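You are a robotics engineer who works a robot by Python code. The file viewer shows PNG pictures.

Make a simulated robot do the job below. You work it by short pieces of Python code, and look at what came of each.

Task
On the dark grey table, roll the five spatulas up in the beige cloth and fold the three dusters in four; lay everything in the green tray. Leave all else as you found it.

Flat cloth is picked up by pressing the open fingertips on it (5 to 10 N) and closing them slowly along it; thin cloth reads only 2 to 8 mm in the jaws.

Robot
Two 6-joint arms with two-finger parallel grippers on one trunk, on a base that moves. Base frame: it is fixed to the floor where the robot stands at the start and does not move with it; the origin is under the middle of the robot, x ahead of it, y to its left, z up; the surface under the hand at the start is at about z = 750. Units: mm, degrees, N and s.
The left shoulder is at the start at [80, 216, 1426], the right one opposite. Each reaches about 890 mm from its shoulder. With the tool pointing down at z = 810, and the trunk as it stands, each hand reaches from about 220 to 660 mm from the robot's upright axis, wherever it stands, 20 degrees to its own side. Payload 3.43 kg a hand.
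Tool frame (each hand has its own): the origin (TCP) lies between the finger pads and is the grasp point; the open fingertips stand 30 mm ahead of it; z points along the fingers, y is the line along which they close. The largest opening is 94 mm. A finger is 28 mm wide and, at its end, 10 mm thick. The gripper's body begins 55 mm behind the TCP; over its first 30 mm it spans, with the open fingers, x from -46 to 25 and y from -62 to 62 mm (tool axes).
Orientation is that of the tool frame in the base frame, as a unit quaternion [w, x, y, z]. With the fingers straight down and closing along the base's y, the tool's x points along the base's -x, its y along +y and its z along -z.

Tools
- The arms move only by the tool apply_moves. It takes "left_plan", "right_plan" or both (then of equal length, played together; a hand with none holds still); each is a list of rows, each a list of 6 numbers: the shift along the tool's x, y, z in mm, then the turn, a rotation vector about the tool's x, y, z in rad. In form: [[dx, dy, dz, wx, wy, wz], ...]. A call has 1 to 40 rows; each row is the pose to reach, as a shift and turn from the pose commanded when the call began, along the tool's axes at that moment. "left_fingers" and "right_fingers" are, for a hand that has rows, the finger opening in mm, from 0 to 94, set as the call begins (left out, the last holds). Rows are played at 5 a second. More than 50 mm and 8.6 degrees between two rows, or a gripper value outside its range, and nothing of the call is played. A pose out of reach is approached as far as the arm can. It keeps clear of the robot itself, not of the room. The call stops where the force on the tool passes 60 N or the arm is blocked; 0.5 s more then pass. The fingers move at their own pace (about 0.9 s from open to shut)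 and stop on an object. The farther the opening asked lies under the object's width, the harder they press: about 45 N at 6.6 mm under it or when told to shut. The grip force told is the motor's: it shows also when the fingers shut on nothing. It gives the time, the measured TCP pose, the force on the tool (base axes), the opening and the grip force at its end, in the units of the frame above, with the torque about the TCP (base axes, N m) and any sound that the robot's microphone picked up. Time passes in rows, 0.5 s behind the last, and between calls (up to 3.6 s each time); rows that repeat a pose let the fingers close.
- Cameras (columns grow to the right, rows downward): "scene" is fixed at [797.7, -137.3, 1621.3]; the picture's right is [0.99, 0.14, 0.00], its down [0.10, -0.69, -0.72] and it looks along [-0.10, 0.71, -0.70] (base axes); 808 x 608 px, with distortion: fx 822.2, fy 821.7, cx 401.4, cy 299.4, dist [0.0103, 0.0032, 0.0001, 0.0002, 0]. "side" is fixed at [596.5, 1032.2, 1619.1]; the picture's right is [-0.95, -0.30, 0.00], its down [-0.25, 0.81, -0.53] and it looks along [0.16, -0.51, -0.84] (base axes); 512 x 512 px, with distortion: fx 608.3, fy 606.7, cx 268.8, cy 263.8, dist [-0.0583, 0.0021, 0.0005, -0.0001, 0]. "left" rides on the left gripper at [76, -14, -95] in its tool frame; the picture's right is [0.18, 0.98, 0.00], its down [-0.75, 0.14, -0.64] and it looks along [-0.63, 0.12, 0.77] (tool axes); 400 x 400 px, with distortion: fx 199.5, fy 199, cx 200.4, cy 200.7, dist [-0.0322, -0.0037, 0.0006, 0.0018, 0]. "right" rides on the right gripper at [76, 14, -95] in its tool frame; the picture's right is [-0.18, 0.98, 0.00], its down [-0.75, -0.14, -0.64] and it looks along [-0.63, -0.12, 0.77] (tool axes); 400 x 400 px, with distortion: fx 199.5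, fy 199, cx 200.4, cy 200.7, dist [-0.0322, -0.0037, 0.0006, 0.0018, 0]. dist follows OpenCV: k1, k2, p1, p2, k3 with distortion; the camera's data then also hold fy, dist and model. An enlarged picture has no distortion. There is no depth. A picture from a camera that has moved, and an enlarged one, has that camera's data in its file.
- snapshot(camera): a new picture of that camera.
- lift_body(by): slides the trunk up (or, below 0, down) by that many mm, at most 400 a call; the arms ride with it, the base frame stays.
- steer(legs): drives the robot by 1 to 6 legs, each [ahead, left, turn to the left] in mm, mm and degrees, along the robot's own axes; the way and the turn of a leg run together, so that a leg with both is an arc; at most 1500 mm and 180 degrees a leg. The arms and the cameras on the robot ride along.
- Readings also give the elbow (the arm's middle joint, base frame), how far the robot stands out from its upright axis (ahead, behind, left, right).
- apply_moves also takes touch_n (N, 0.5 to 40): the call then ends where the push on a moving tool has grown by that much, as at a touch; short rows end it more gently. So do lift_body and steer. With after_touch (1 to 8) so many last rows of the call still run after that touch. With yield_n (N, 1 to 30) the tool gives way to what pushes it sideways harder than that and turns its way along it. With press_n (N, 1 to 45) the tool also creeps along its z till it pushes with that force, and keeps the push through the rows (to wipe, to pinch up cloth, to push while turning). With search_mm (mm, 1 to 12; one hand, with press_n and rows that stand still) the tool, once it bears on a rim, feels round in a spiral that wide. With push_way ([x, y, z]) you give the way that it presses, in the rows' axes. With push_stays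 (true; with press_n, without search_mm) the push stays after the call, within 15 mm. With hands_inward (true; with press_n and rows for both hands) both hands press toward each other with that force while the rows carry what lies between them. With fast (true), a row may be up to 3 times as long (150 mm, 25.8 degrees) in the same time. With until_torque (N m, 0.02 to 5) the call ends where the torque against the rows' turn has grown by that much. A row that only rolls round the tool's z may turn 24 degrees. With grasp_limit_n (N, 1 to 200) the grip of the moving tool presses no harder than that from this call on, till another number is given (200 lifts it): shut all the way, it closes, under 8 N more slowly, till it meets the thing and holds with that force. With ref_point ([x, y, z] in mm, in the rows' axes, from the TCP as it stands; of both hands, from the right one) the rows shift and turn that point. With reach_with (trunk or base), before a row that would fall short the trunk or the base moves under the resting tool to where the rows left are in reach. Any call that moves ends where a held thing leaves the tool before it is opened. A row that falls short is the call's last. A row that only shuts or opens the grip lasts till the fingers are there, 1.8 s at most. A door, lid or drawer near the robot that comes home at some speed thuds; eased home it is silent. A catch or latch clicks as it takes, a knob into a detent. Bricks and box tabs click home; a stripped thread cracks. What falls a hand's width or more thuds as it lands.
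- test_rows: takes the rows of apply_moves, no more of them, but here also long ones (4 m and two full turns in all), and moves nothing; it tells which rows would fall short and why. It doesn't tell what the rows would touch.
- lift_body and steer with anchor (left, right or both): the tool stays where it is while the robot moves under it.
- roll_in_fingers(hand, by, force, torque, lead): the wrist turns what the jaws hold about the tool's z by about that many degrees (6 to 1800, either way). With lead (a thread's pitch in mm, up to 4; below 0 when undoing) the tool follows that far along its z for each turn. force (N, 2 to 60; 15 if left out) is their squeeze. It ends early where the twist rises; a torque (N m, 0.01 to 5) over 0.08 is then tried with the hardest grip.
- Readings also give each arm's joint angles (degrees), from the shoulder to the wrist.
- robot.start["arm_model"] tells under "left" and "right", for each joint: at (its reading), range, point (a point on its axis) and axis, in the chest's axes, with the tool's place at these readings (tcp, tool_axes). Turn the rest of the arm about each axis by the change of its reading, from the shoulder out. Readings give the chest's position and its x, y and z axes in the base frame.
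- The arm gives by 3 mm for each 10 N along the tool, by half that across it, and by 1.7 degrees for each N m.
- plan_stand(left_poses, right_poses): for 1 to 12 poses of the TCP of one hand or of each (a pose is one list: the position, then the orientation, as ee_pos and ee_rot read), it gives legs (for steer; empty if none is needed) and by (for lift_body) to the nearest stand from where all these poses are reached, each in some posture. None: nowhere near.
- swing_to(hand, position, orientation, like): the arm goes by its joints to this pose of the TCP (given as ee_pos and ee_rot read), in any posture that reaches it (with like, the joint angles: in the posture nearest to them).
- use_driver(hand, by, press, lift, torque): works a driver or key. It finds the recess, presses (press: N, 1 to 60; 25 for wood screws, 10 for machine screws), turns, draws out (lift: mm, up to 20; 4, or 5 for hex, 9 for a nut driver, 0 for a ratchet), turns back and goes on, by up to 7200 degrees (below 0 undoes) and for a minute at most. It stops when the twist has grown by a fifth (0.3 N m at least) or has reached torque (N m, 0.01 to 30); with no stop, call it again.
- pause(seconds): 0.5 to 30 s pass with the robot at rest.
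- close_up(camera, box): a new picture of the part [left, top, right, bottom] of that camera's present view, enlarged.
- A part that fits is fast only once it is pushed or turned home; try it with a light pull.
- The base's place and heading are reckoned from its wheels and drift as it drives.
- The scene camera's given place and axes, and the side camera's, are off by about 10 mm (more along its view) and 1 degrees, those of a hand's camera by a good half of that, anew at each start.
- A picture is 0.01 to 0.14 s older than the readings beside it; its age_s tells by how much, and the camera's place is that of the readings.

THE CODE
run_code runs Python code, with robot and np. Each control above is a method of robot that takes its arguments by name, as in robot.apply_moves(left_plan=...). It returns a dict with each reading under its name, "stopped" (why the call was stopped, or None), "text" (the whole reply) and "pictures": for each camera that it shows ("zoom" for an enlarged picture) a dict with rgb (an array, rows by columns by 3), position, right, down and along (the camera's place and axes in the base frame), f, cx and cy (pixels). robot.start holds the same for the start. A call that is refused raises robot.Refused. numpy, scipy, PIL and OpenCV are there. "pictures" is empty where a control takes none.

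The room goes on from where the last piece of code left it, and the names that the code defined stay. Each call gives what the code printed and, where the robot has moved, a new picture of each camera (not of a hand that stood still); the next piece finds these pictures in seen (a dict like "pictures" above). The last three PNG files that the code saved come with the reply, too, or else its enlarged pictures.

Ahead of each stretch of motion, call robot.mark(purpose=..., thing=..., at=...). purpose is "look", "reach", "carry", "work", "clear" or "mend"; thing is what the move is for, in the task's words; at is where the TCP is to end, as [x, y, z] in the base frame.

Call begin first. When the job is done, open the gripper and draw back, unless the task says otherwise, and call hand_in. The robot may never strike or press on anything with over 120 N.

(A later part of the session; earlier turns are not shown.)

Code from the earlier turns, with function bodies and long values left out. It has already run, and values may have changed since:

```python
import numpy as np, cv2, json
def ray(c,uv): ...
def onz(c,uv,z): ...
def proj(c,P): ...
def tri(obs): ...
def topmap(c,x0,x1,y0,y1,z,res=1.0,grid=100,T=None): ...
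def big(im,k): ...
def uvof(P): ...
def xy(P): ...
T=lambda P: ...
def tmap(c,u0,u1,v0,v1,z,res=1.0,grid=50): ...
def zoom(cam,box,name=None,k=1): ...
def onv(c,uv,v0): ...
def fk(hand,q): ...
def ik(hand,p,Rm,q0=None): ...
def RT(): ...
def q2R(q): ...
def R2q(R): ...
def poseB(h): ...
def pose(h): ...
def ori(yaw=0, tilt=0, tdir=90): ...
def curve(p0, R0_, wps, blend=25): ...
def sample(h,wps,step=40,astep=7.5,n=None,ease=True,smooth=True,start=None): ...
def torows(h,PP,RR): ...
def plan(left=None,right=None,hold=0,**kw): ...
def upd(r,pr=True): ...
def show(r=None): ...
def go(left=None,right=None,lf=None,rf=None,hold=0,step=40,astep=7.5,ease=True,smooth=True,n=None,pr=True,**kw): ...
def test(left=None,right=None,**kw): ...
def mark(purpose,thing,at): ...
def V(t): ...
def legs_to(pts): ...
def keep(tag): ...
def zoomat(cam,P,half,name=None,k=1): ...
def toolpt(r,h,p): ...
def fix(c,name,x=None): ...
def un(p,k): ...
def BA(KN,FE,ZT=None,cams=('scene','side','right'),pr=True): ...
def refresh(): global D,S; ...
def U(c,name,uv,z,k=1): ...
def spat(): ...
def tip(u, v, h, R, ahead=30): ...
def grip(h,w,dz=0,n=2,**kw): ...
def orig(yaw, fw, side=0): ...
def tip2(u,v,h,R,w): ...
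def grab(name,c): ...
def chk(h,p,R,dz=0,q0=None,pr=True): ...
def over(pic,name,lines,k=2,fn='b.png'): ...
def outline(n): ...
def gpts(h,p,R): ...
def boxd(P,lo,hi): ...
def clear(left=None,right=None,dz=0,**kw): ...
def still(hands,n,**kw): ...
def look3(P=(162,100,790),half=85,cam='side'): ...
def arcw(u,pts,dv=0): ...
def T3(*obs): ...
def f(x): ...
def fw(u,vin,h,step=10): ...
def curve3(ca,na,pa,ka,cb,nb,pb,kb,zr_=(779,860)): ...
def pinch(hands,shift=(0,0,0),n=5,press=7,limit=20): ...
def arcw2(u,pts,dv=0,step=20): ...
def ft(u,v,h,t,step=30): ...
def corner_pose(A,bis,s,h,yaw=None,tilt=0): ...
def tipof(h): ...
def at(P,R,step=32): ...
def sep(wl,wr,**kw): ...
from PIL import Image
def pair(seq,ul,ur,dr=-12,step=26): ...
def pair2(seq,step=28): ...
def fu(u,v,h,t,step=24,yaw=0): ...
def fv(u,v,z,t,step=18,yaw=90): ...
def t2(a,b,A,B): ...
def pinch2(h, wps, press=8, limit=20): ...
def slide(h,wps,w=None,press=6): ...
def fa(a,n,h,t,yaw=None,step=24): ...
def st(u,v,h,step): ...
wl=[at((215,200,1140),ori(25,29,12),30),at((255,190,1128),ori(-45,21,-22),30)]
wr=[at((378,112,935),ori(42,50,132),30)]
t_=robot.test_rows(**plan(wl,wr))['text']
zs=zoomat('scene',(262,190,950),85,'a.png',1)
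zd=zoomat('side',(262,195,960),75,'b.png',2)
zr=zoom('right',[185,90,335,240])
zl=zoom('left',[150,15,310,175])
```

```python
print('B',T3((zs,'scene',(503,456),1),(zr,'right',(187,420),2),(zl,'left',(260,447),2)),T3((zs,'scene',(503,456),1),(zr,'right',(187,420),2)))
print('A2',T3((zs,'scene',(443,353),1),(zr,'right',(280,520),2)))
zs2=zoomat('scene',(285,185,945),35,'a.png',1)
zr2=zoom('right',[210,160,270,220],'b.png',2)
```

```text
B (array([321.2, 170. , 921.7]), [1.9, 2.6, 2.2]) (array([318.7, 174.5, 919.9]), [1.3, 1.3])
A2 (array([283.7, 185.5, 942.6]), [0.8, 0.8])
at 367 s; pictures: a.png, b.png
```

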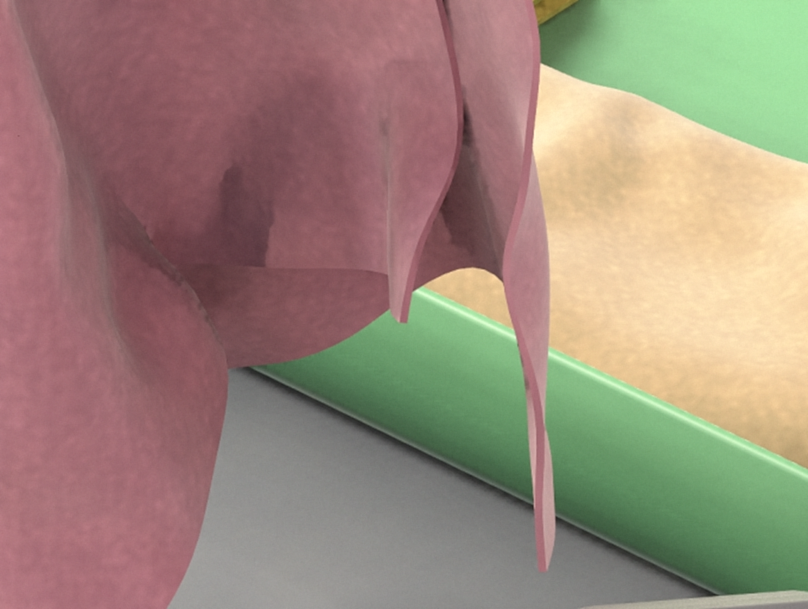

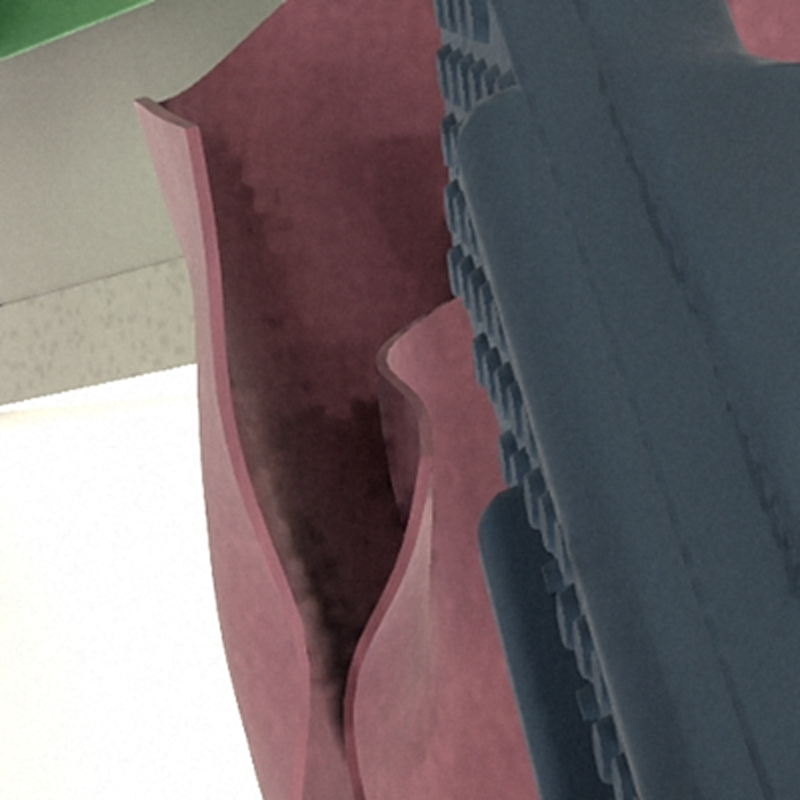

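```python
print('B',T3((zs2,'scene',(543,570),1),(zr2,'right',(195,128),2)),T3((zs2,'scene',(543,570),1),(zr2,'right',(195,128),2),(zl,'left',(260,447),2)))
print('A2',T3((zs2,'scene',(404,322),1),(zr2,'right',(428,455),2)),T3((zs2,'scene',(404,322),1),(zr2,'right',(383,355),2)))
print('A2 hem');curve3(zs2,'scene',[(404,322),(415,260),(440,190),(460,120),(455,60),(440,5)],1,zr2,'right',[(428,455),(420,520),(400,580),(370,630),(350,690),(350,740),(360,800)],2,zr_=(900,1060))
print('A2 low');curve3(zs2,'scene',[(400,322),(391,300),(387,273),(340,268),(270,267),(200,264)],1,zr2,'right',[(428,455),(420,405),(383,360),(400,335),(455,298),(520,255)],2,zr_=(900,1000))
print('B edge');curve3(zs2,'scene',[(543,570),(540,470),(533,390),(510,280),(520,200),(535,100),(533,20)],1,zr2,'right',[(195,128),(208,250),(225,400),(260,520),(300,620),(305,700),(295,800)],2,zr_=(890,1060))
print(tipof('left'),pose('left')[1][:,0])
```

```text
B (array([320. , 169.3, 923.7]), [0.5, 0.5]) (array([320. , 168.5, 923.7]), [1.0, 0.0, 1.0])
A2 (array([291.8, 174.5, 953. ]), [0.3, 0.3]) (array([284.5, 184.7, 942.6]), [0.3, 0.3])
A2 hem
(404, 322) [293.1 173.4 954.5] 0.2
(415, 260) [291.3 178.5 961.8] 0.2
(440, 190) [290.4 186.  969.2] 0.4
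(460, 120) [294.6 185.6 984.2] 0.1
(455, 60) [287.  194.6 985.8] 4.2
(440, 5) [278.4 202.5 986.8] 0.6
A2 low
(400, 322) [286.5 180.7 946.2] 0.1
(391, 300) [285.3 180.4 950. ] 0.1
(387, 273) [274.4 193.4 941. ] 0.1
(340, 268) [265. 194. 937.] 0.3
(270, 267) [252.8 192.4 932.2] 7.2
(200, 264) [241.6 189.6 929.2] 54.7
B edge
(543, 570) [324.9 163.4 930.8] 0.1
(540, 470) [325.9 161.7 951.5] 0.0
(533, 390) [330.7 154.  974.2] 0.3
(510, 280) [313.9 171.3 974. ] 0.2
(520, 200) [310.4 178.5 982. ] 4.3
(535, 100) [300.7 195.3 984.5] 26.4
(533, 20) [290.9 208.1 986.2] 32.3
[ 255.1  190.1 1127.2] [-0.7 -0.7 -0.1]
at 367 s; pictures: none, as the robot has not moved
```

```python
az=128
Rg=ori(az-90,60,az);dv=np.array([np.cos(np.radians(az)),np.sin(np.radians(az)),0]);nv=np.array([dv[1],-dv[0],0])
A2=np.array([291.,175,952])
G=A2+dv*17-nv*2+[0,0,1]
wr=[at(G-dv*62,Rg,26)]
clear(None,wr+[at(G,Rg)]);print(robot.test_rows(**plan(None,wr+[at(G,Rg)]))['text'][:200])
mark('mend','pink duster',at(G,Rg)[0])
r=go(None,wr,rf=16)
zs2=zoomat('scene',(295,175,950),35,'a.png',1)
zr2=zoom('right',[165,95,275,205],'b.png',2)
zl=zoom('left',[150,60,260,170],'c.png',2)
```

```text
{'right ik': 0, 'right j6': -105, 'right j7': 88, 'right table': 144, 'arms': 109}
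every row is in reach
t 368.5 stopped None chest z 1424.9
  left [ 245.3  193.8 1155.8] z [0.33, -0.13, -0.94] y [-0.65, 0.68, -0.33] F [1.9 0.8 0.5] w 3.3 g 45.5 q [-44.7, 51.4, 0.0, 67.3, 20.1, -109.2, 8.7] elb [ -33.    12.8 1228. ]
  right [333.  117.6 968.5] z [-0.54, 0.68, -0.5] y [-0.78, -0.62, 0.01] F [-1.1 -0.7  0.6] w 16.5 g 0.1 q [54.1, -5.4, 0.0, 103.9, 60.7, -97.2, -83.9] elb [ 182.6 -206.  1061. ]
at 369 s; pictures: scene, right, side, a.png, b.png, c.png
```

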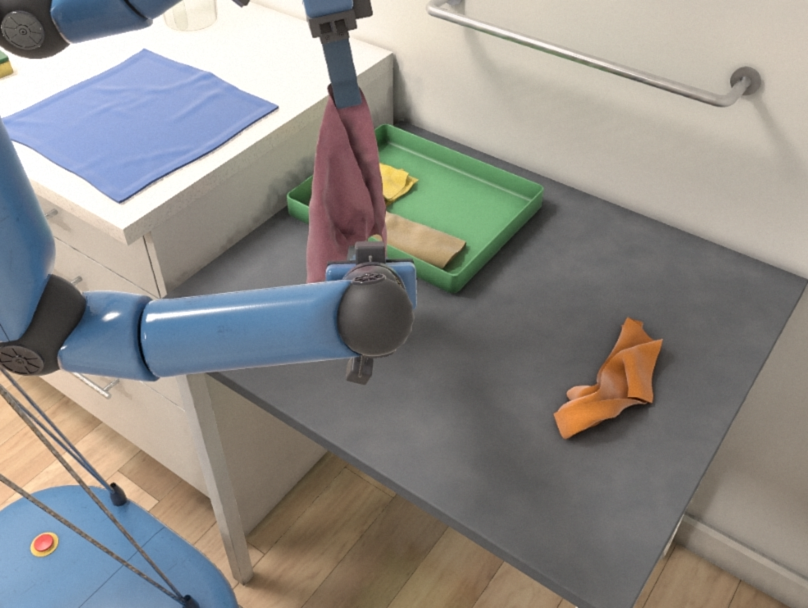

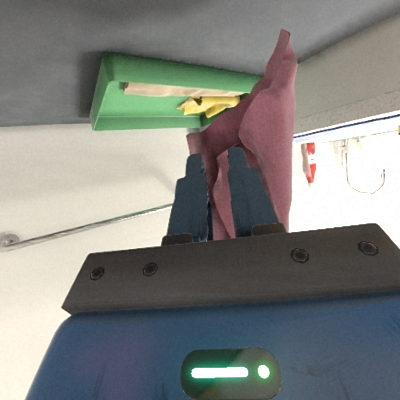

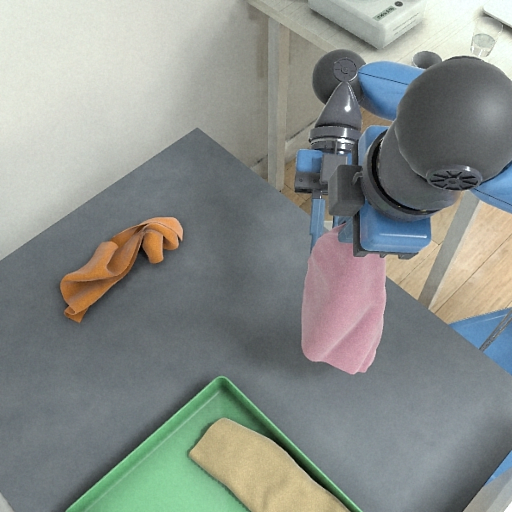

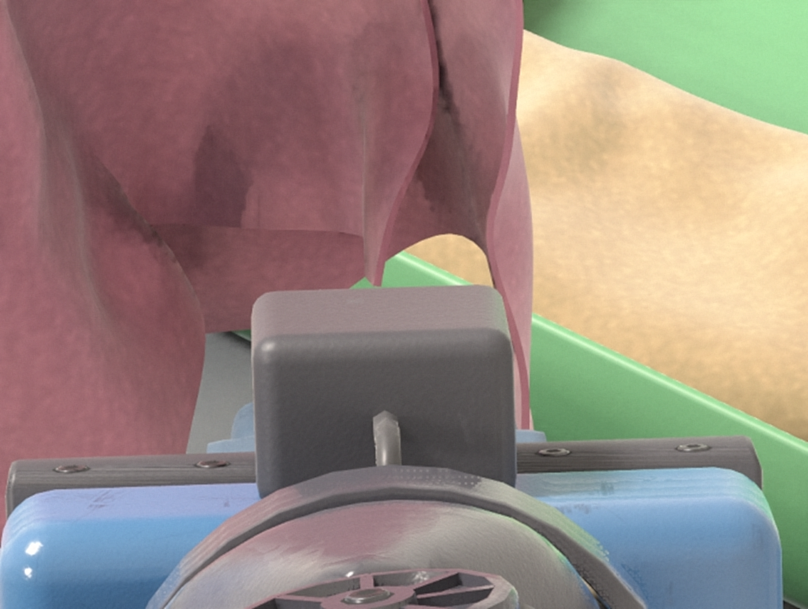

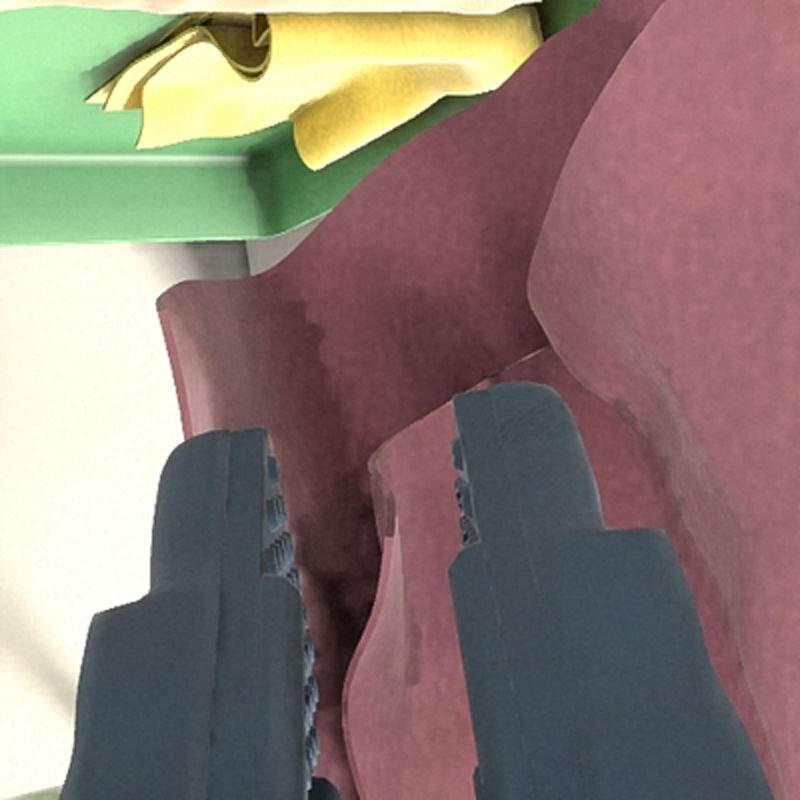

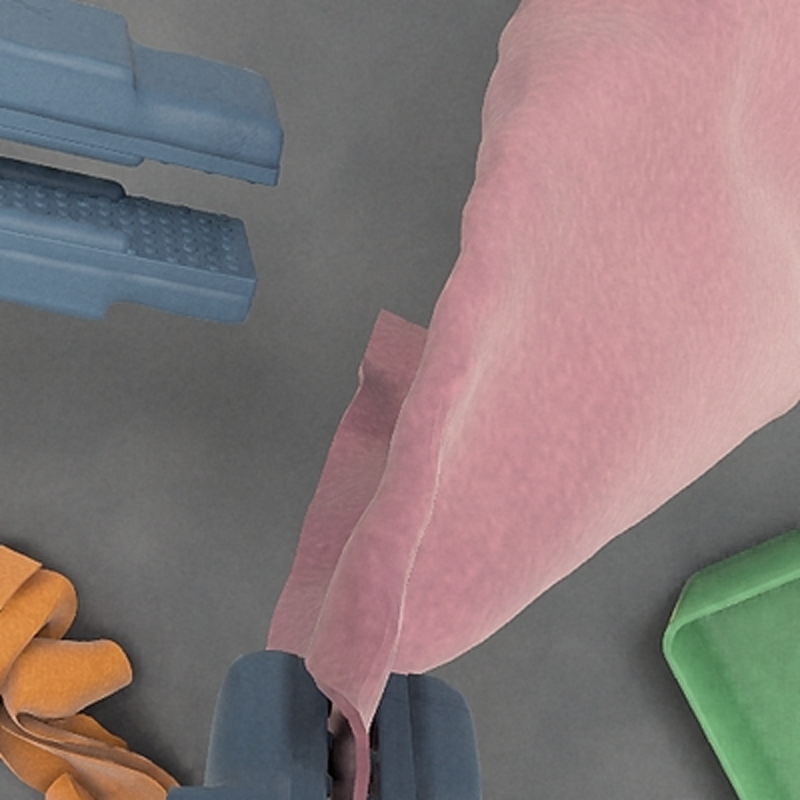

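```python
zs2=zoomat('scene',(295,175,950),35,'a.png',1)
zr2=zoom('right',[165,95,275,205],'b.png',2)
zl=zoom('left',[150,60,260,170])
A2n=T3((zs2,'scene',(378,285),1),(zr2,'right',(390,535),2));Bn=T3((zl,'left',(382,311),2),(zr2,'right',(160,310),2))
print(A2n,Bn);F=tipof('right');print(F,Rg.T@(A2n[0]-F),Rg.T@(Bn[0]-F),Rg.T@(G-F))
```

```text
(array([289.7, 173.4, 953.3]), [1.5, 1.5]) (array([318.8, 168.9, 924. ]), [0.3, 0.3])
[316.8 137.9 953.5] [-22.1  -0.5  38.7] [ 14.  -20.7  34.8] [-30.6  -0.5  54. ]
at 369 s; pictures: a.png, b.png
```

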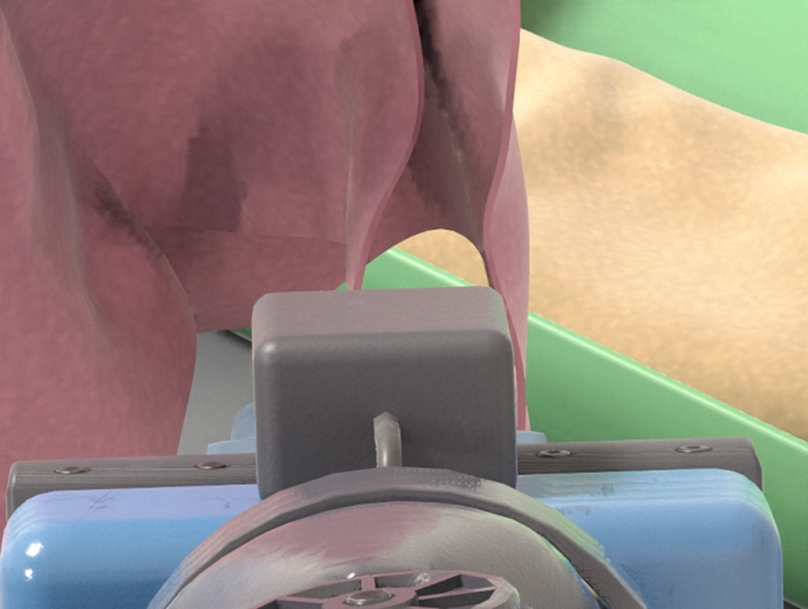

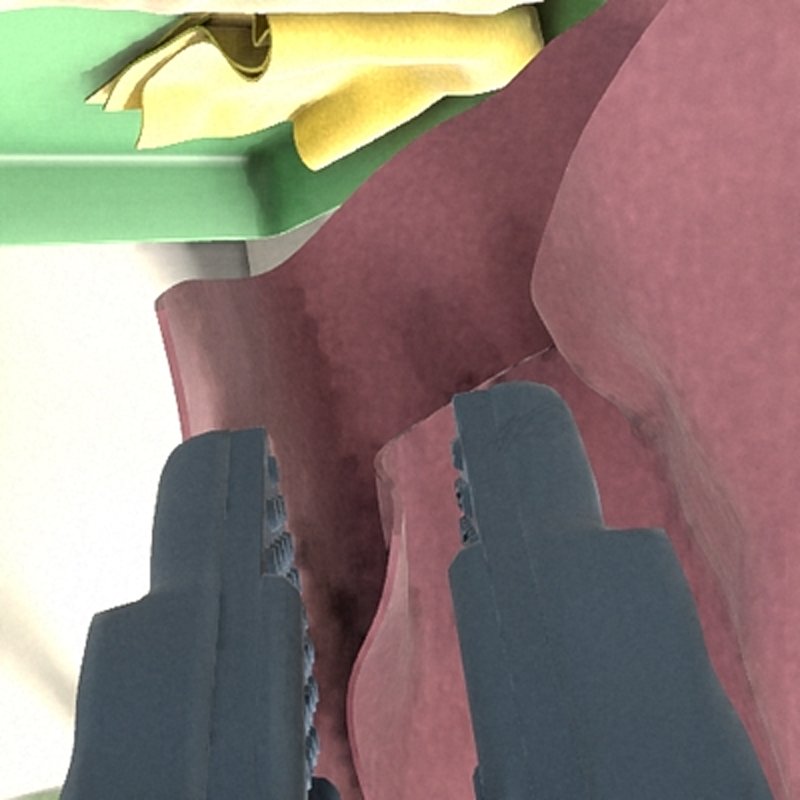

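```python
G2=G-nv*2+dv*1
r=go(None,[at(G2-dv*35,Rg,16),at(G2,Rg,12)])
r=still(['right'],3,right_fingers=0)
zr2=zoom('right',[165,95,275,205],'b.png',2)
zl=zoom('left',[150,60,260,170],'c.png',2)
```

```text
t 370.7 stopped None chest z 1424.9
  left [ 245.2  193.7 1155.9] z [0.33, -0.13, -0.94] y [-0.65, 0.68, -0.33] F [1.9 0.9 0.5] w 3.3 g 44.8 q [-44.7, 51.4, 0.0, 67.3, 20.1, -109.2, 8.7] elb [ -33.    12.8 1228. ]
  right [292.7 166.8 967.6] z [-0.53, 0.68, -0.5] y [-0.79, -0.62, -0.0] F [-1.2 -0.9  0.4] w 16.5 g 0.0 q [42.7, -5.4, 0.0, 103.8, 59.1, -86.8, -78.6] elb [ 182.1 -205.1 1061. ]
t 371.7 stopped None chest z 1424.9
  left [ 245.1  193.8 1155.8] z [0.33, -0.13, -0.94] y [-0.65, 0.68, -0.33] F [1.8 0.9 0.5] w 3.3 g 45.4 q [-44.7, 51.4, 0.0, 67.3, 20.1, -109.2, 8.7] elb [ -33.    12.8 1228. ]
  right [292.9 167.  967.3] z [-0.53, 0.68, -0.5] y [-0.79, -0.61, -0.0] F [-1.2 -1.   0.1] w 1.3 g 45.3 q [42.7, -5.4, 0.0, 103.7, 59.1, -86.7, -78.7] elb [ 182.1 -205.1 1061. ]
at 372 s; pictures: scene, right, side, b.png, c.png
```

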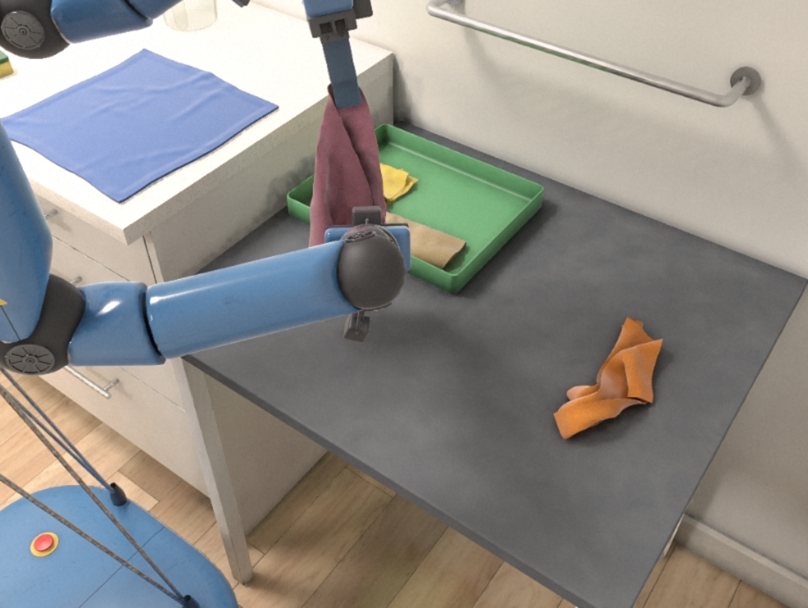

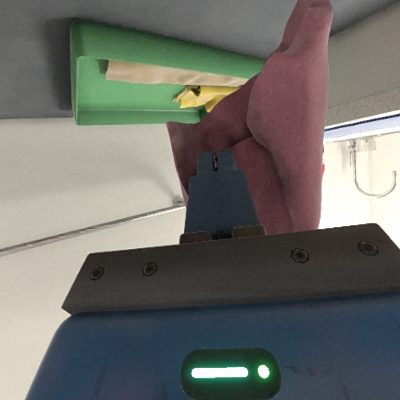

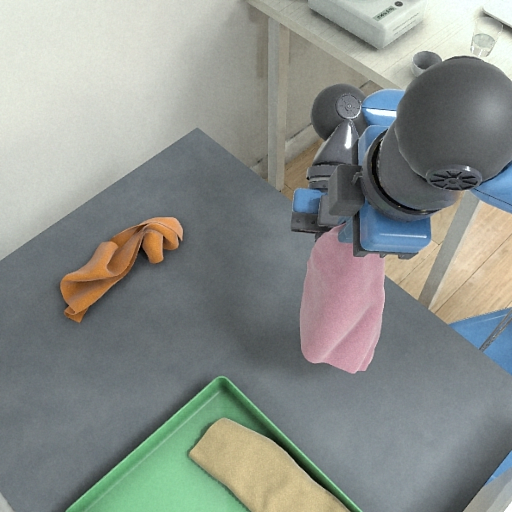

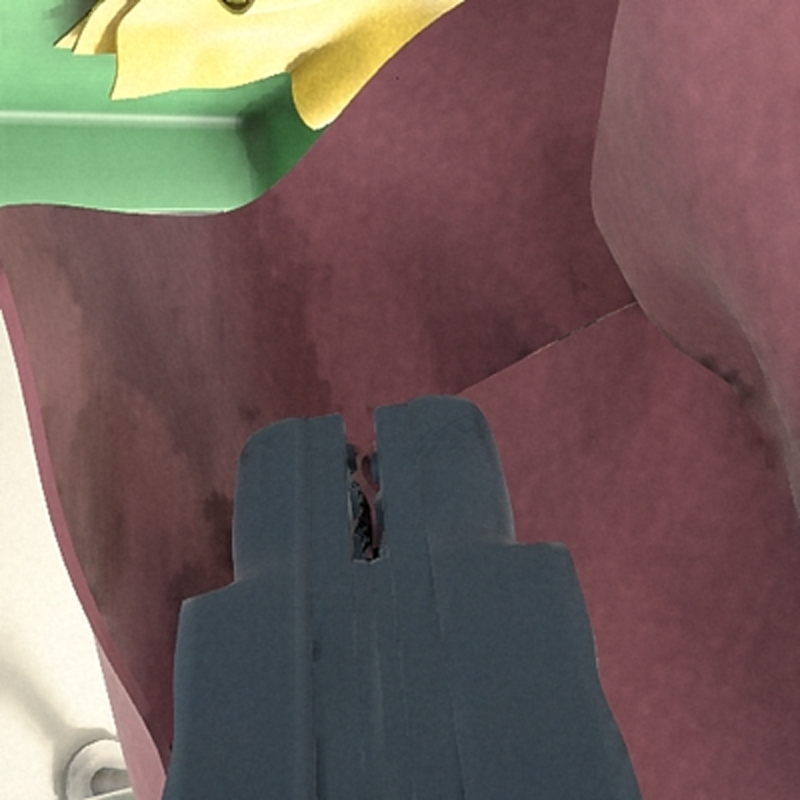

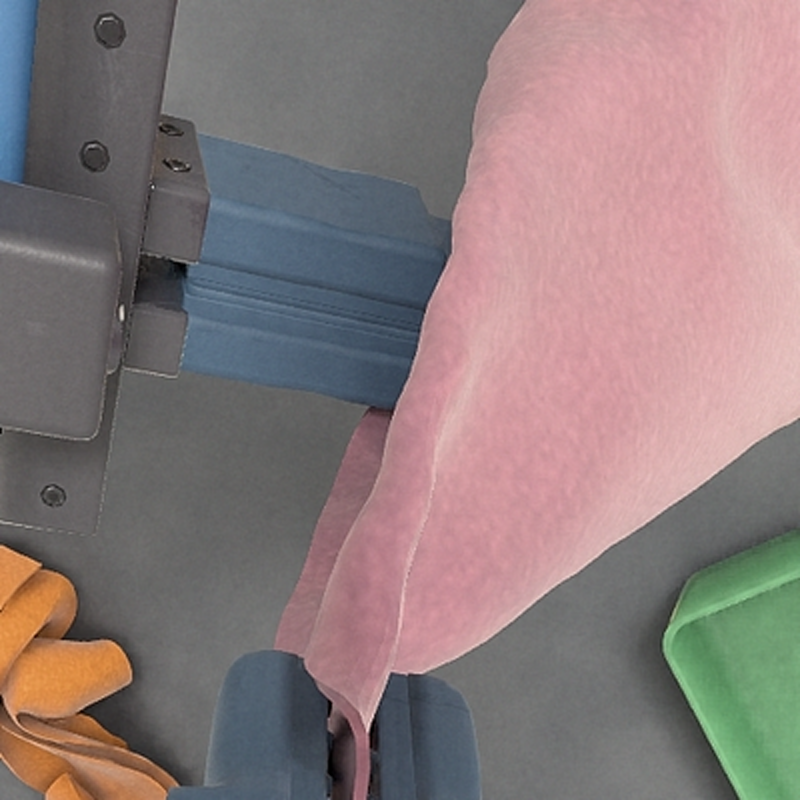

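```python
wl=[at((205,180,1115),ori(0,24,10),30),at((150,155,1075),ori(48,24,48),30),at((105,135,1032),ori(90,21,90),26)]
wr=[at((296,172,1005),ori(55,46,120),30),at((306,150,1030),ori(73,32,106),30),at((308,135,1032),ori(90,21,90),26)]
clear(wl,wr);sep(wl,wr)
t_=robot.test_rows(**plan(wl,wr))['text'];print(t_[:400])
```

```text
{'left ik': 0, 'left j6': -112, 'left j7': 136, 'left table': 298, 'right ik': 0, 'right j6': -114, 'right j7': 111, 'right table': 152, 'arms': 49}
sep [172. 163. 156. 150. 146. 144. 143. 144. 145. 147. 151. 157. 163. 170. 177. 185. 192. 199. 203.]
every row is in reach
at 372 s; pictures: scene, side
```

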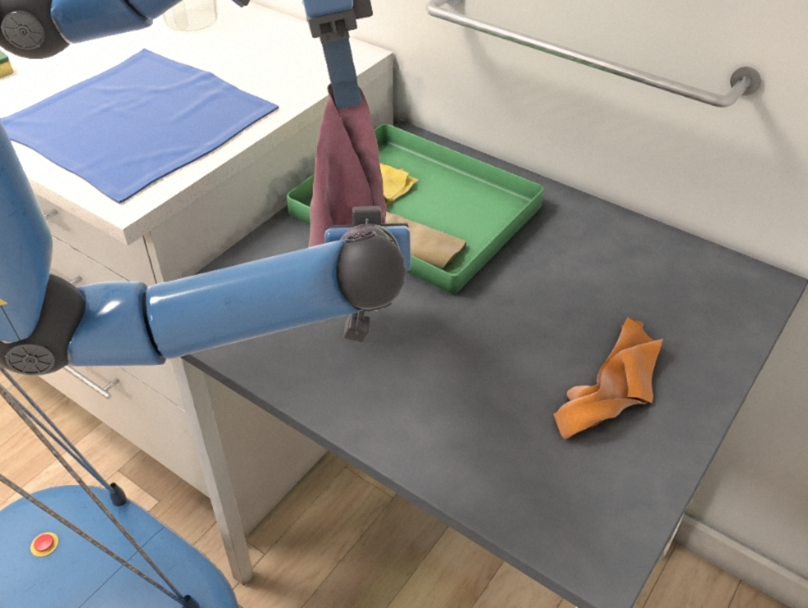

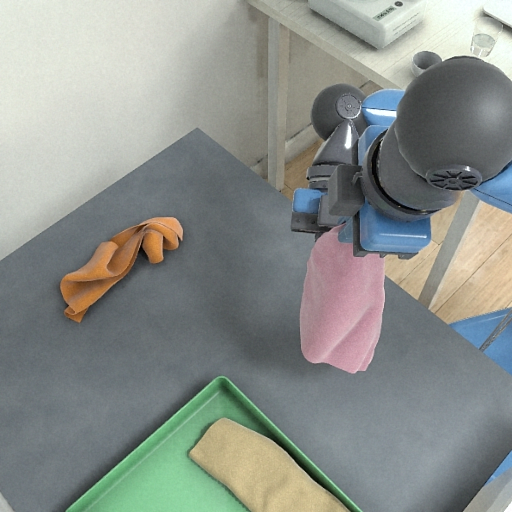

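```python
wl=[at((205,180,1112),ori(0,25,10),30),at((150,155,1070),ori(48,25,48),30),at((105,135,1026),ori(90,22,90),26)]
wr=[at((296,172,1003),ori(55,46,120),30),at((306,150,1024),ori(73,33,106),30),at((306,135,1026),ori(90,22,90),26)]
mark('work','pink duster',wr[-1][0])
r=go(wl,wr)
```

```text
t 376.1 stopped None chest z 1424.9
  left [ 105.   123.7 1053.6] z [-0.0, 0.37, -0.93] y [-0.0, -0.93, -0.37] F [2.7 2.6 0.5] w 2.0 g 45.6 q [-54.4, 18.8, 0.0, 105.8, -19.2, -110.5, 136.0] elb [-126.8 -114.9 1094. ]
  right [ 305.7  123.2 1054.3] z [0.0, 0.38, -0.93] y [-0.0, -0.93, -0.38] F [-1.6  0.7 -0.8] w 1.3 g 44.9 q [25.6, -2.6, 0.0, 134.2, 10.2, -111.2, -110.6] elb [ 189.4 -189.6 1061. ]
at 376 s; pictures: scene, right, left, side
```

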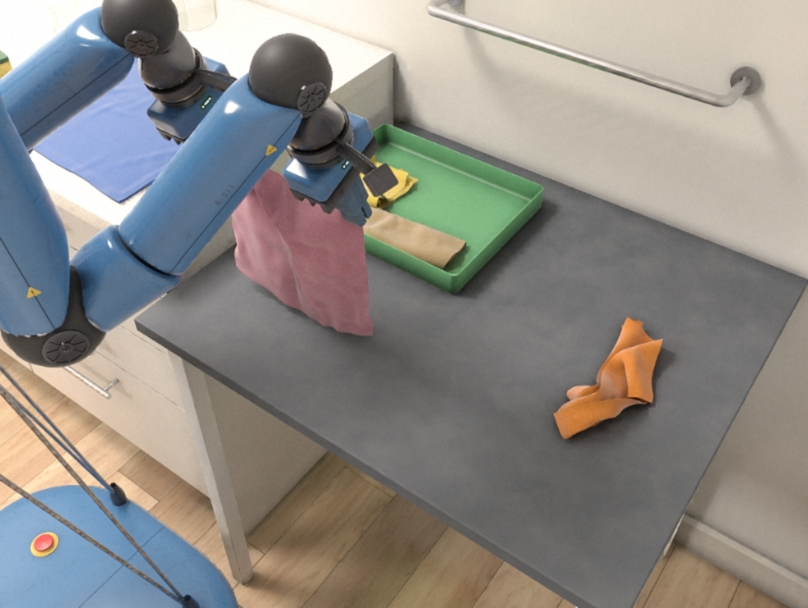

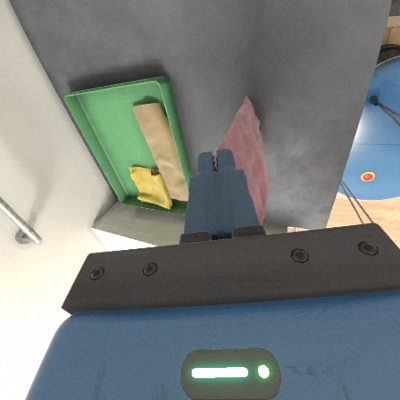

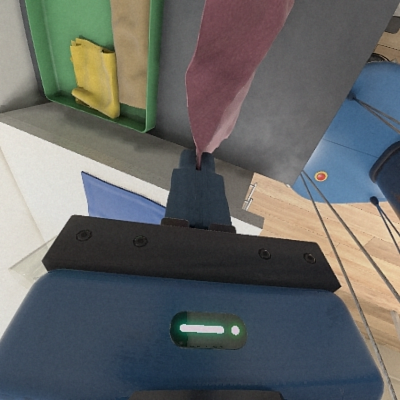

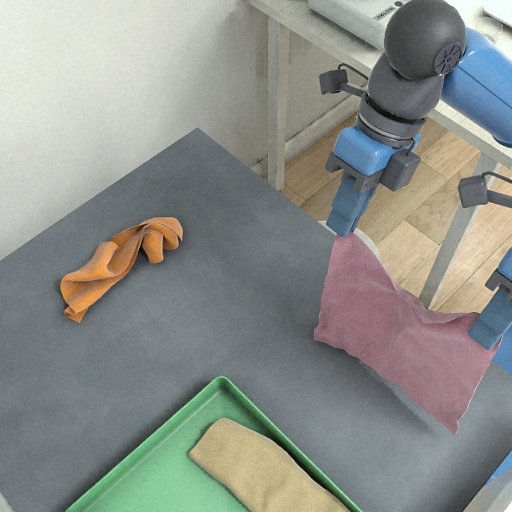

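```python
zs=zoomat('scene',(205,140,915),125,'a.png',1)
zd=zoomat('side',(205,140,930),120,'b.png',2)
print(tipof('left'),tipof('right'))
```

```text
[ 105.   135.  1025.8] [ 305.7  134.4 1026.5]
at 377 s; pictures: a.png, b.png
```

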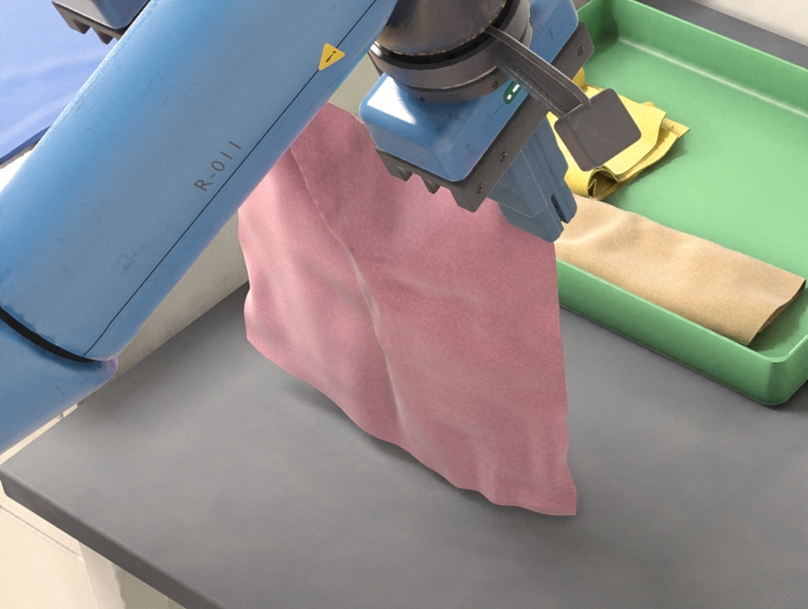

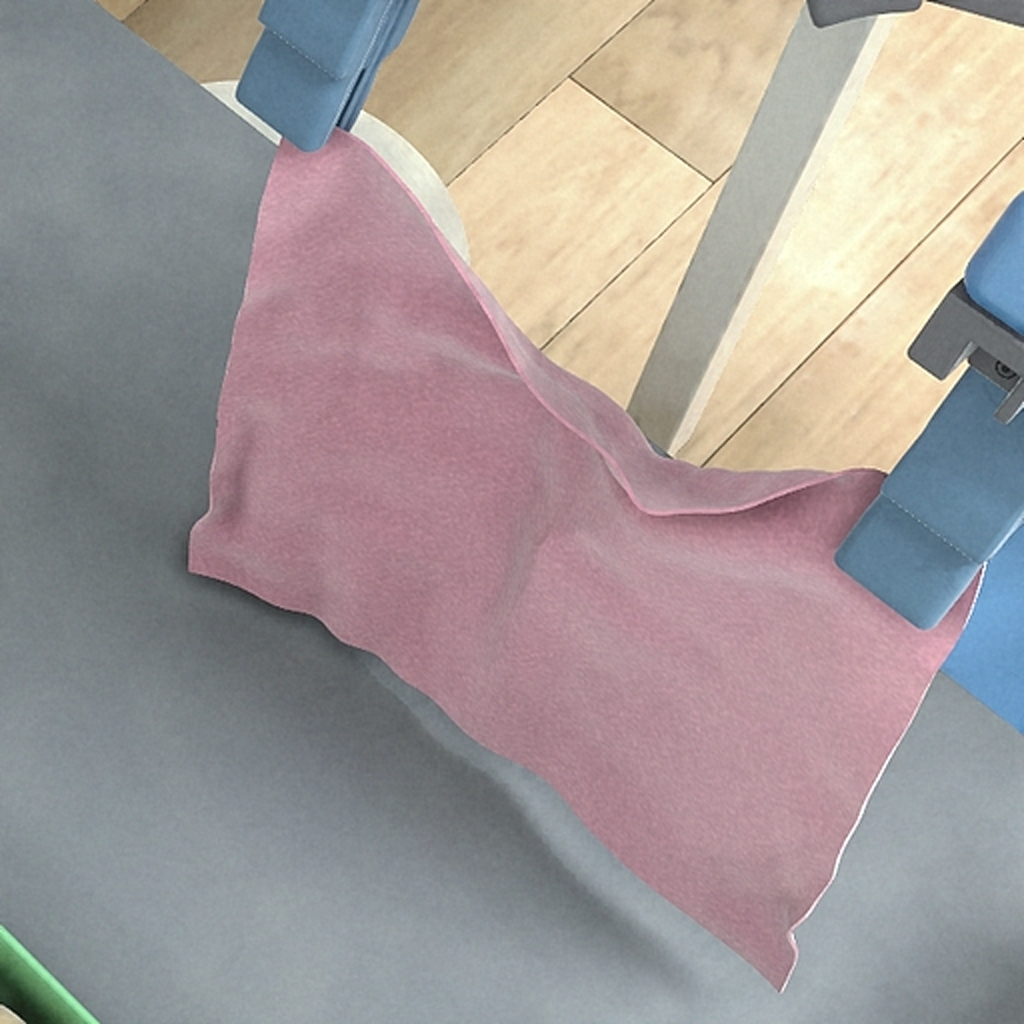

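```python
print('R',T3((zs,'scene',(576,514),1),(zd,'side',(189,572),2)))
print('L',T3((zs,'scene',(247,339),1),(zd,'side',(781,992),2)))
curve3(zd,'side',[(189,572),(320,620),(400,675),(480,745),(560,795),(640,880),(720,935),(781,992)],2,zs,'scene',[(576,514),(530,514),(490,500),(455,487),(400,446),(365,432),(325,393),(280,368),(247,339)],1,zr_=(780,860))
for uv in [(340,130),(420,210),(520,370),(640,510),(760,500),(880,472)]:
    print(uv,onv(fix(zd,'side'),(np.array([uv])+.5)/2-.5,140).round() if False else U(zd,'side',uv,1020,2).round())
```

```text
R (array([297.4, 164.2, 787.9]), [0.1, 0.1])
L (array([ 63.5, 147. , 810.4]), [0.7, 0.7])
(189, 572) [297.3 164.1 787.8] 0.5
(320, 620) [253.1 145.1 787.2] 0.2
(400, 675) [220.1 141.4 788.2] 0.3
(480, 745) [184.  143.6 793. ] 0.2
(560, 795) [153.8 140.1 797. ] 0.3
(640, 880) [117.4 146.  800.8] 0.1
(720, 935) [ 88.3 144.1 805. ] 0.3
(781, 992) [ 64.1 147.  809.2] 0.2
(340, 130) [[ 295.  126. 1020.]]
(420, 210) [[ 262.  131. 1020.]]
(520, 370) [[ 211.  151. 1020.]]
(640, 510) [[ 164.  161. 1020.]]
(760, 500) [[ 144.  137. 1020.]]
(880, 472) [[ 127.  109. 1020.]]
at 377 s; pictures: none, as the robot has not moved
```

```python
wl,wr=pair([(142,224,22),(176,209,21),(226,175,21),(264,134,22),(288,96,23)],100,315,dr=20,step=24)
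clear(wl,wr);sep(wl,wr)
t_=robot.test_rows(**plan(wl,wr))['text'];print(t_[:400])
if 'every row' in t_:
    mark('work','pink duster',wr[-1][0])
    r=go(wl,wr)
    zs=zoomat('scene',(200,200,810),85,'a.png',1)
    zd=zoomat('side',(200,210,820),115,'b.png',2)
```

```text
{'left ik': 0, 'left j6': -109, 'left j7': 136, 'left table': 143, 'right ik': 0, 'right j6': -111, 'right j7': 112, 'right table': 163, 'arms': 56}
sep [213. 216. 216. 216. 216. 216. 216. 216. 216. 216. 216.]
every row is in reach
t 380.0 stopped None chest z 1424.9
  left [100.7 275.9 902.7] z [0.01, 0.39, -0.92] y [0.0, -0.92, -0.39] F [1.3 2.  0.4] w 2.0 g 44.8 q [-40.6, 29.9, 0.0, 60.0, -15.0, -72.7, 133.7] elb [-110.3  -41.7 1130. ]
  right [314.7 276.5 923.3] z [0.0, 0.39, -0.92] y [0.01, -0.92, -0.39] F [-1.9  0.2 -1.1] w 1.3 g 45.8 q [17.7, 11.2, 0.0, 91.8, 7.1, -80.8, -108.4] elb [ 213.9 -106.1 1077. ]
at 380 s; pictures: scene, right, left, side, a.png, b.png
```

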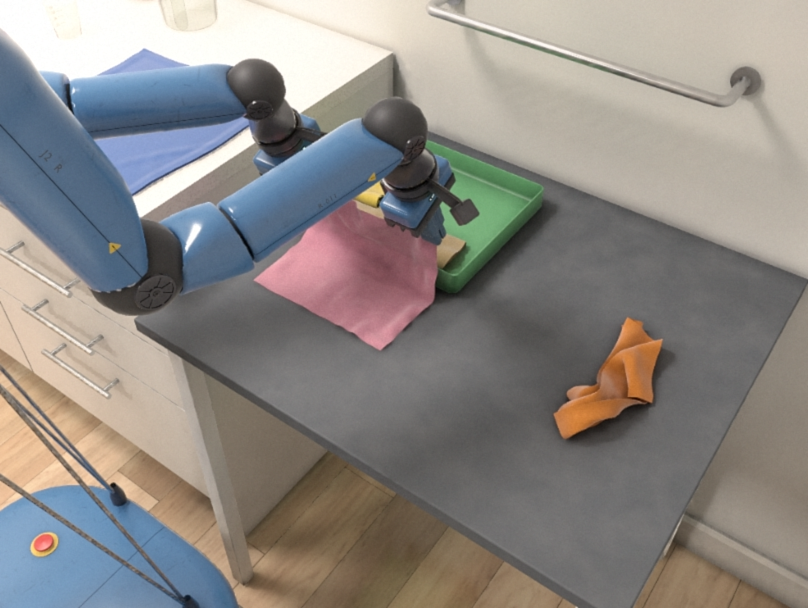

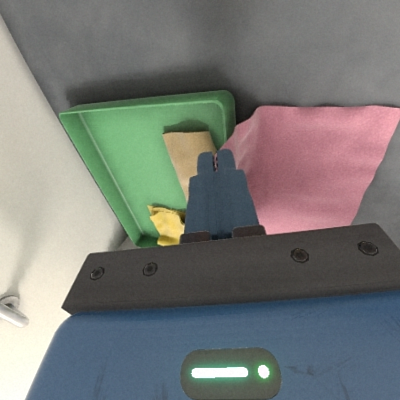

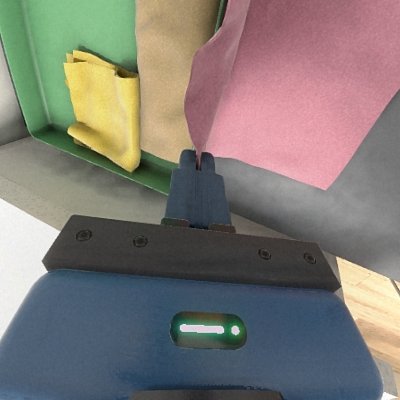

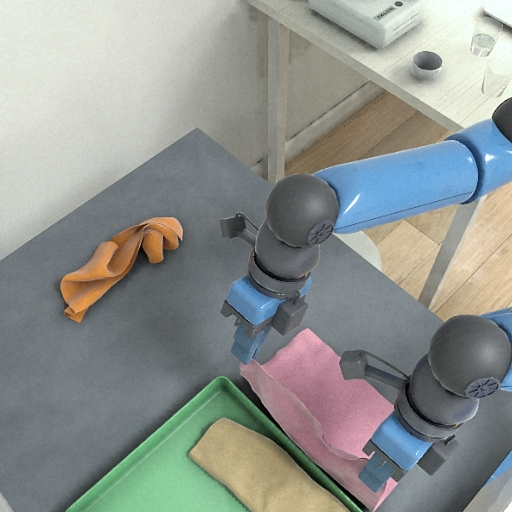

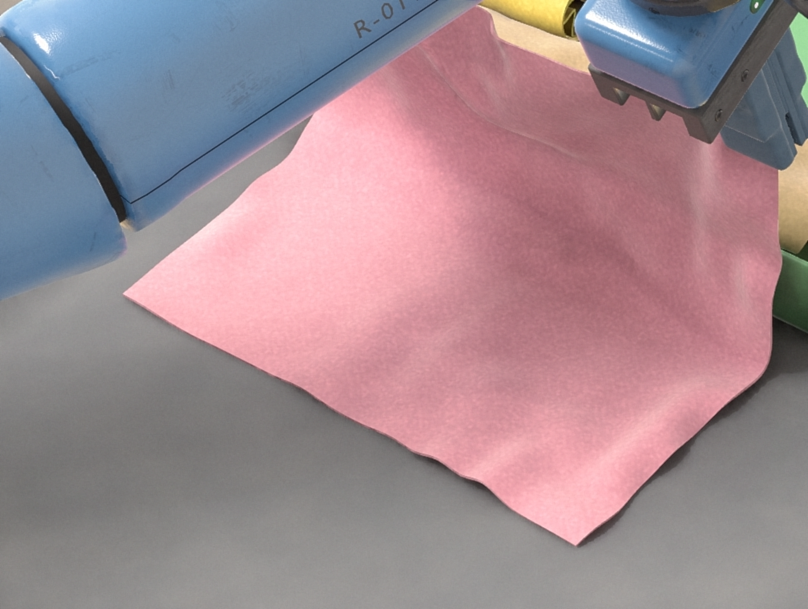

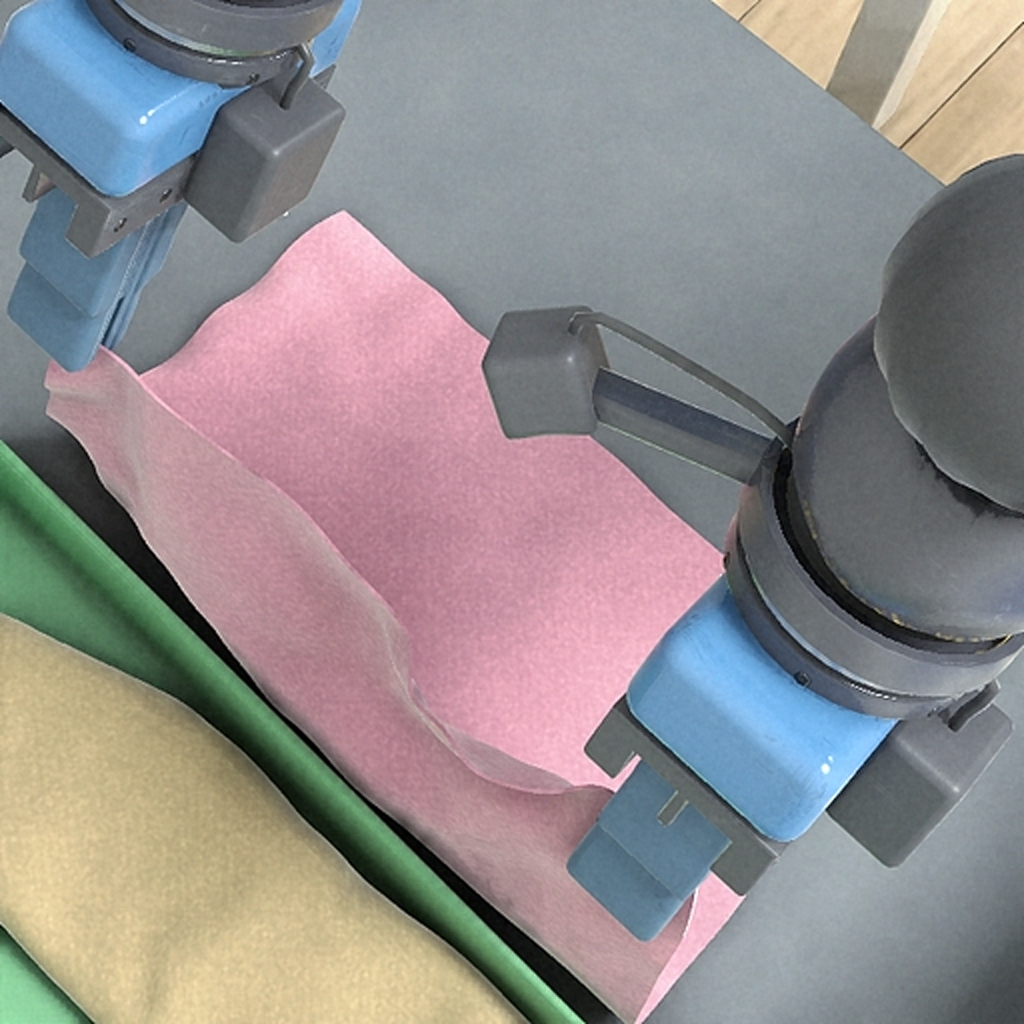

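```python
print('R',T3((zs,'scene',(577,545),1),(zd,'side',(344,212),2)),U(zs,'scene',(577,545),782,1),U(seen['right'],'right',(399,108),782))
print('L',U(zs,'scene',(123,294),782,1),U(seen['left'],'left',(325,190),782),T3((zs,'scene',(123,294),1),(seen['left'],'left',(325,190),1)))
print(U(zs,'scene',[(290,382),(430,457),(640,485),(760,375),(290,155)],783,1).round())
zl=zoom('left',[165,110,235,180],'a.png',2)
zr=zoom('right',[185,115,255,185],'b.png',2)
```

```text
R (array([316.6, 158.1, 780.8]), [0.1, 0.1]) [[317.4 157.3 782. ]] [[315.8 164.6 782. ]]
L [[ 79.5 159.6 782. ]] [[ 77.2 164.1 782. ]] (array([ 75.6, 162.7, 777.8]), [0.3, 0.3])
[[171. 160. 783.]
 [243. 160. 783.]
 [319. 196. 783.]
 [323. 274. 783.]
 [ 78. 268. 783.]]
at 381 s; pictures: a.png, b.png
```

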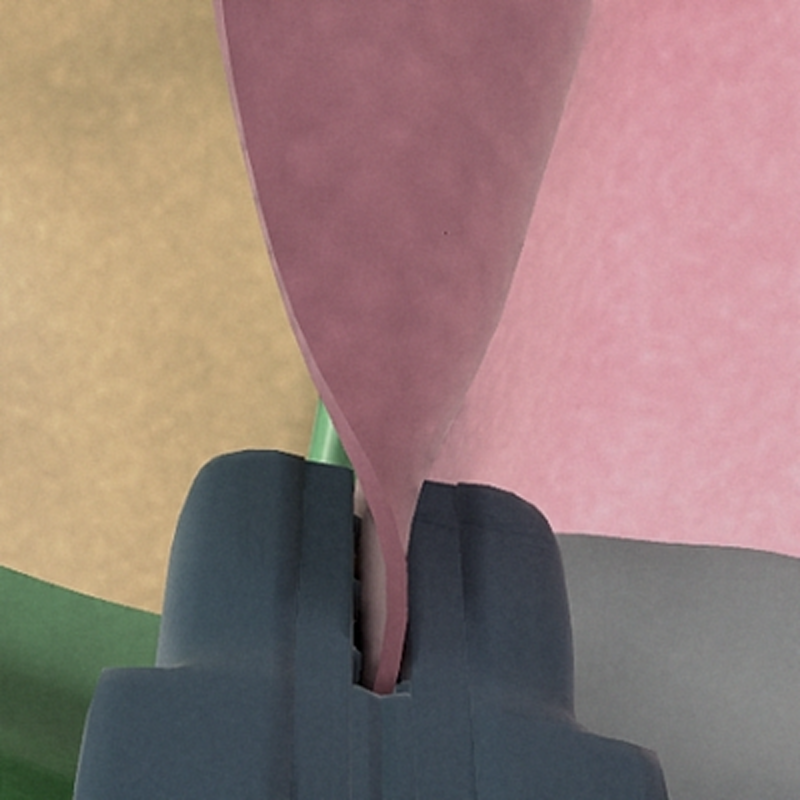

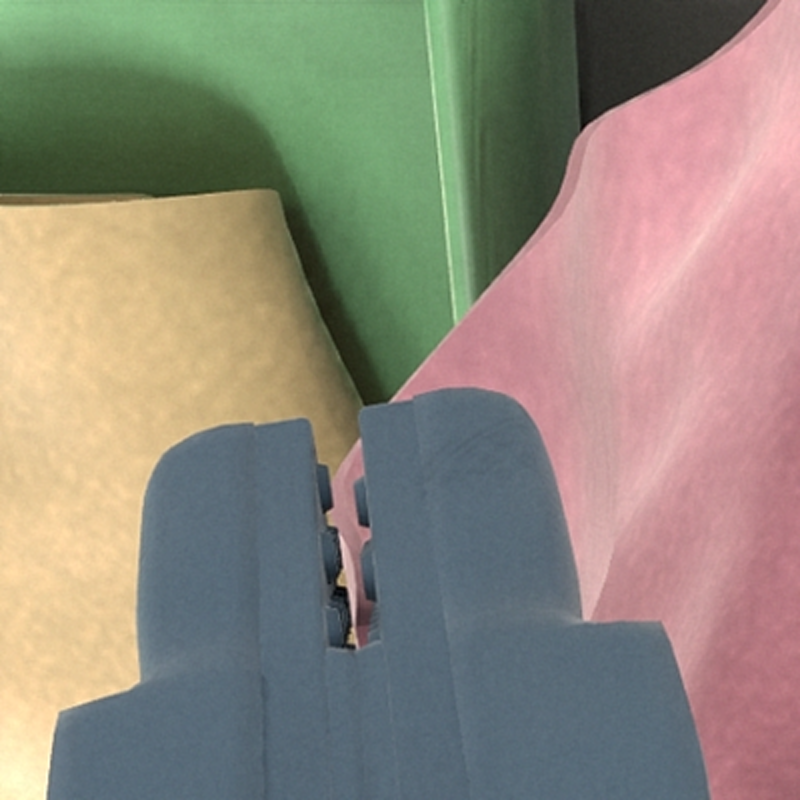

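```python
wl,wr=pair2([((97,257,95),(313,254,110),24),((92,217,69),(310,210,79),27),((89,191,38),(308,182,43),30),((88,180,16),(307,170,16),32)],step=26)
clear(wl,wr);sep(wl,wr)
t_=robot.test_rows(**plan(wl,wr))['text'];print(t_[:400])
if 'every row' in t_:
    mark('work','pink duster',wr[-1][0])
    r=go(wl,wr)
    zs=zoomat('scene',(200,200,800),75,'a.png',1)
    zd=zoomat('side',(200,210,790),105,'b.png',2)
```

```text
{'left ik': 0, 'left j6': -76, 'left j7': 152, 'left table': 49, 'left counter': 54, 'right ik': 0, 'right j6': -81, 'right j7': 122, 'right table': 49, 'arms': 57}
sep [215. 217. 217. 218. 219. 219. 219. 219.]
every row is in reach
t 383.0 stopped None chest z 1424.9
  left [ 87.8 164.4 821.9] z [-0.0, 0.53, -0.85] y [0.0, -0.85, -0.53] F [0.3 4.3 0.4] w 2.0 g 45.0 q [-52.1, 12.9, 0.0, 68.5, -28.1, -63.6, 151.5] elb [-157.8 -131.1 1080. ]
  right [306.5 153.6 822. ] z [0.0, 0.52, -0.85] y [-0.0, -0.85, -0.52] F [-0.3  0.2 -1.5] w 1.3 g 45.0 q [25.8, -10.6, 0.0, 95.4, 16.1, -57.0, -121.7] elb [ 166.4 -234.5 1062. ]
at 383 s; pictures: scene, right, left, side, a.png, b.png
```

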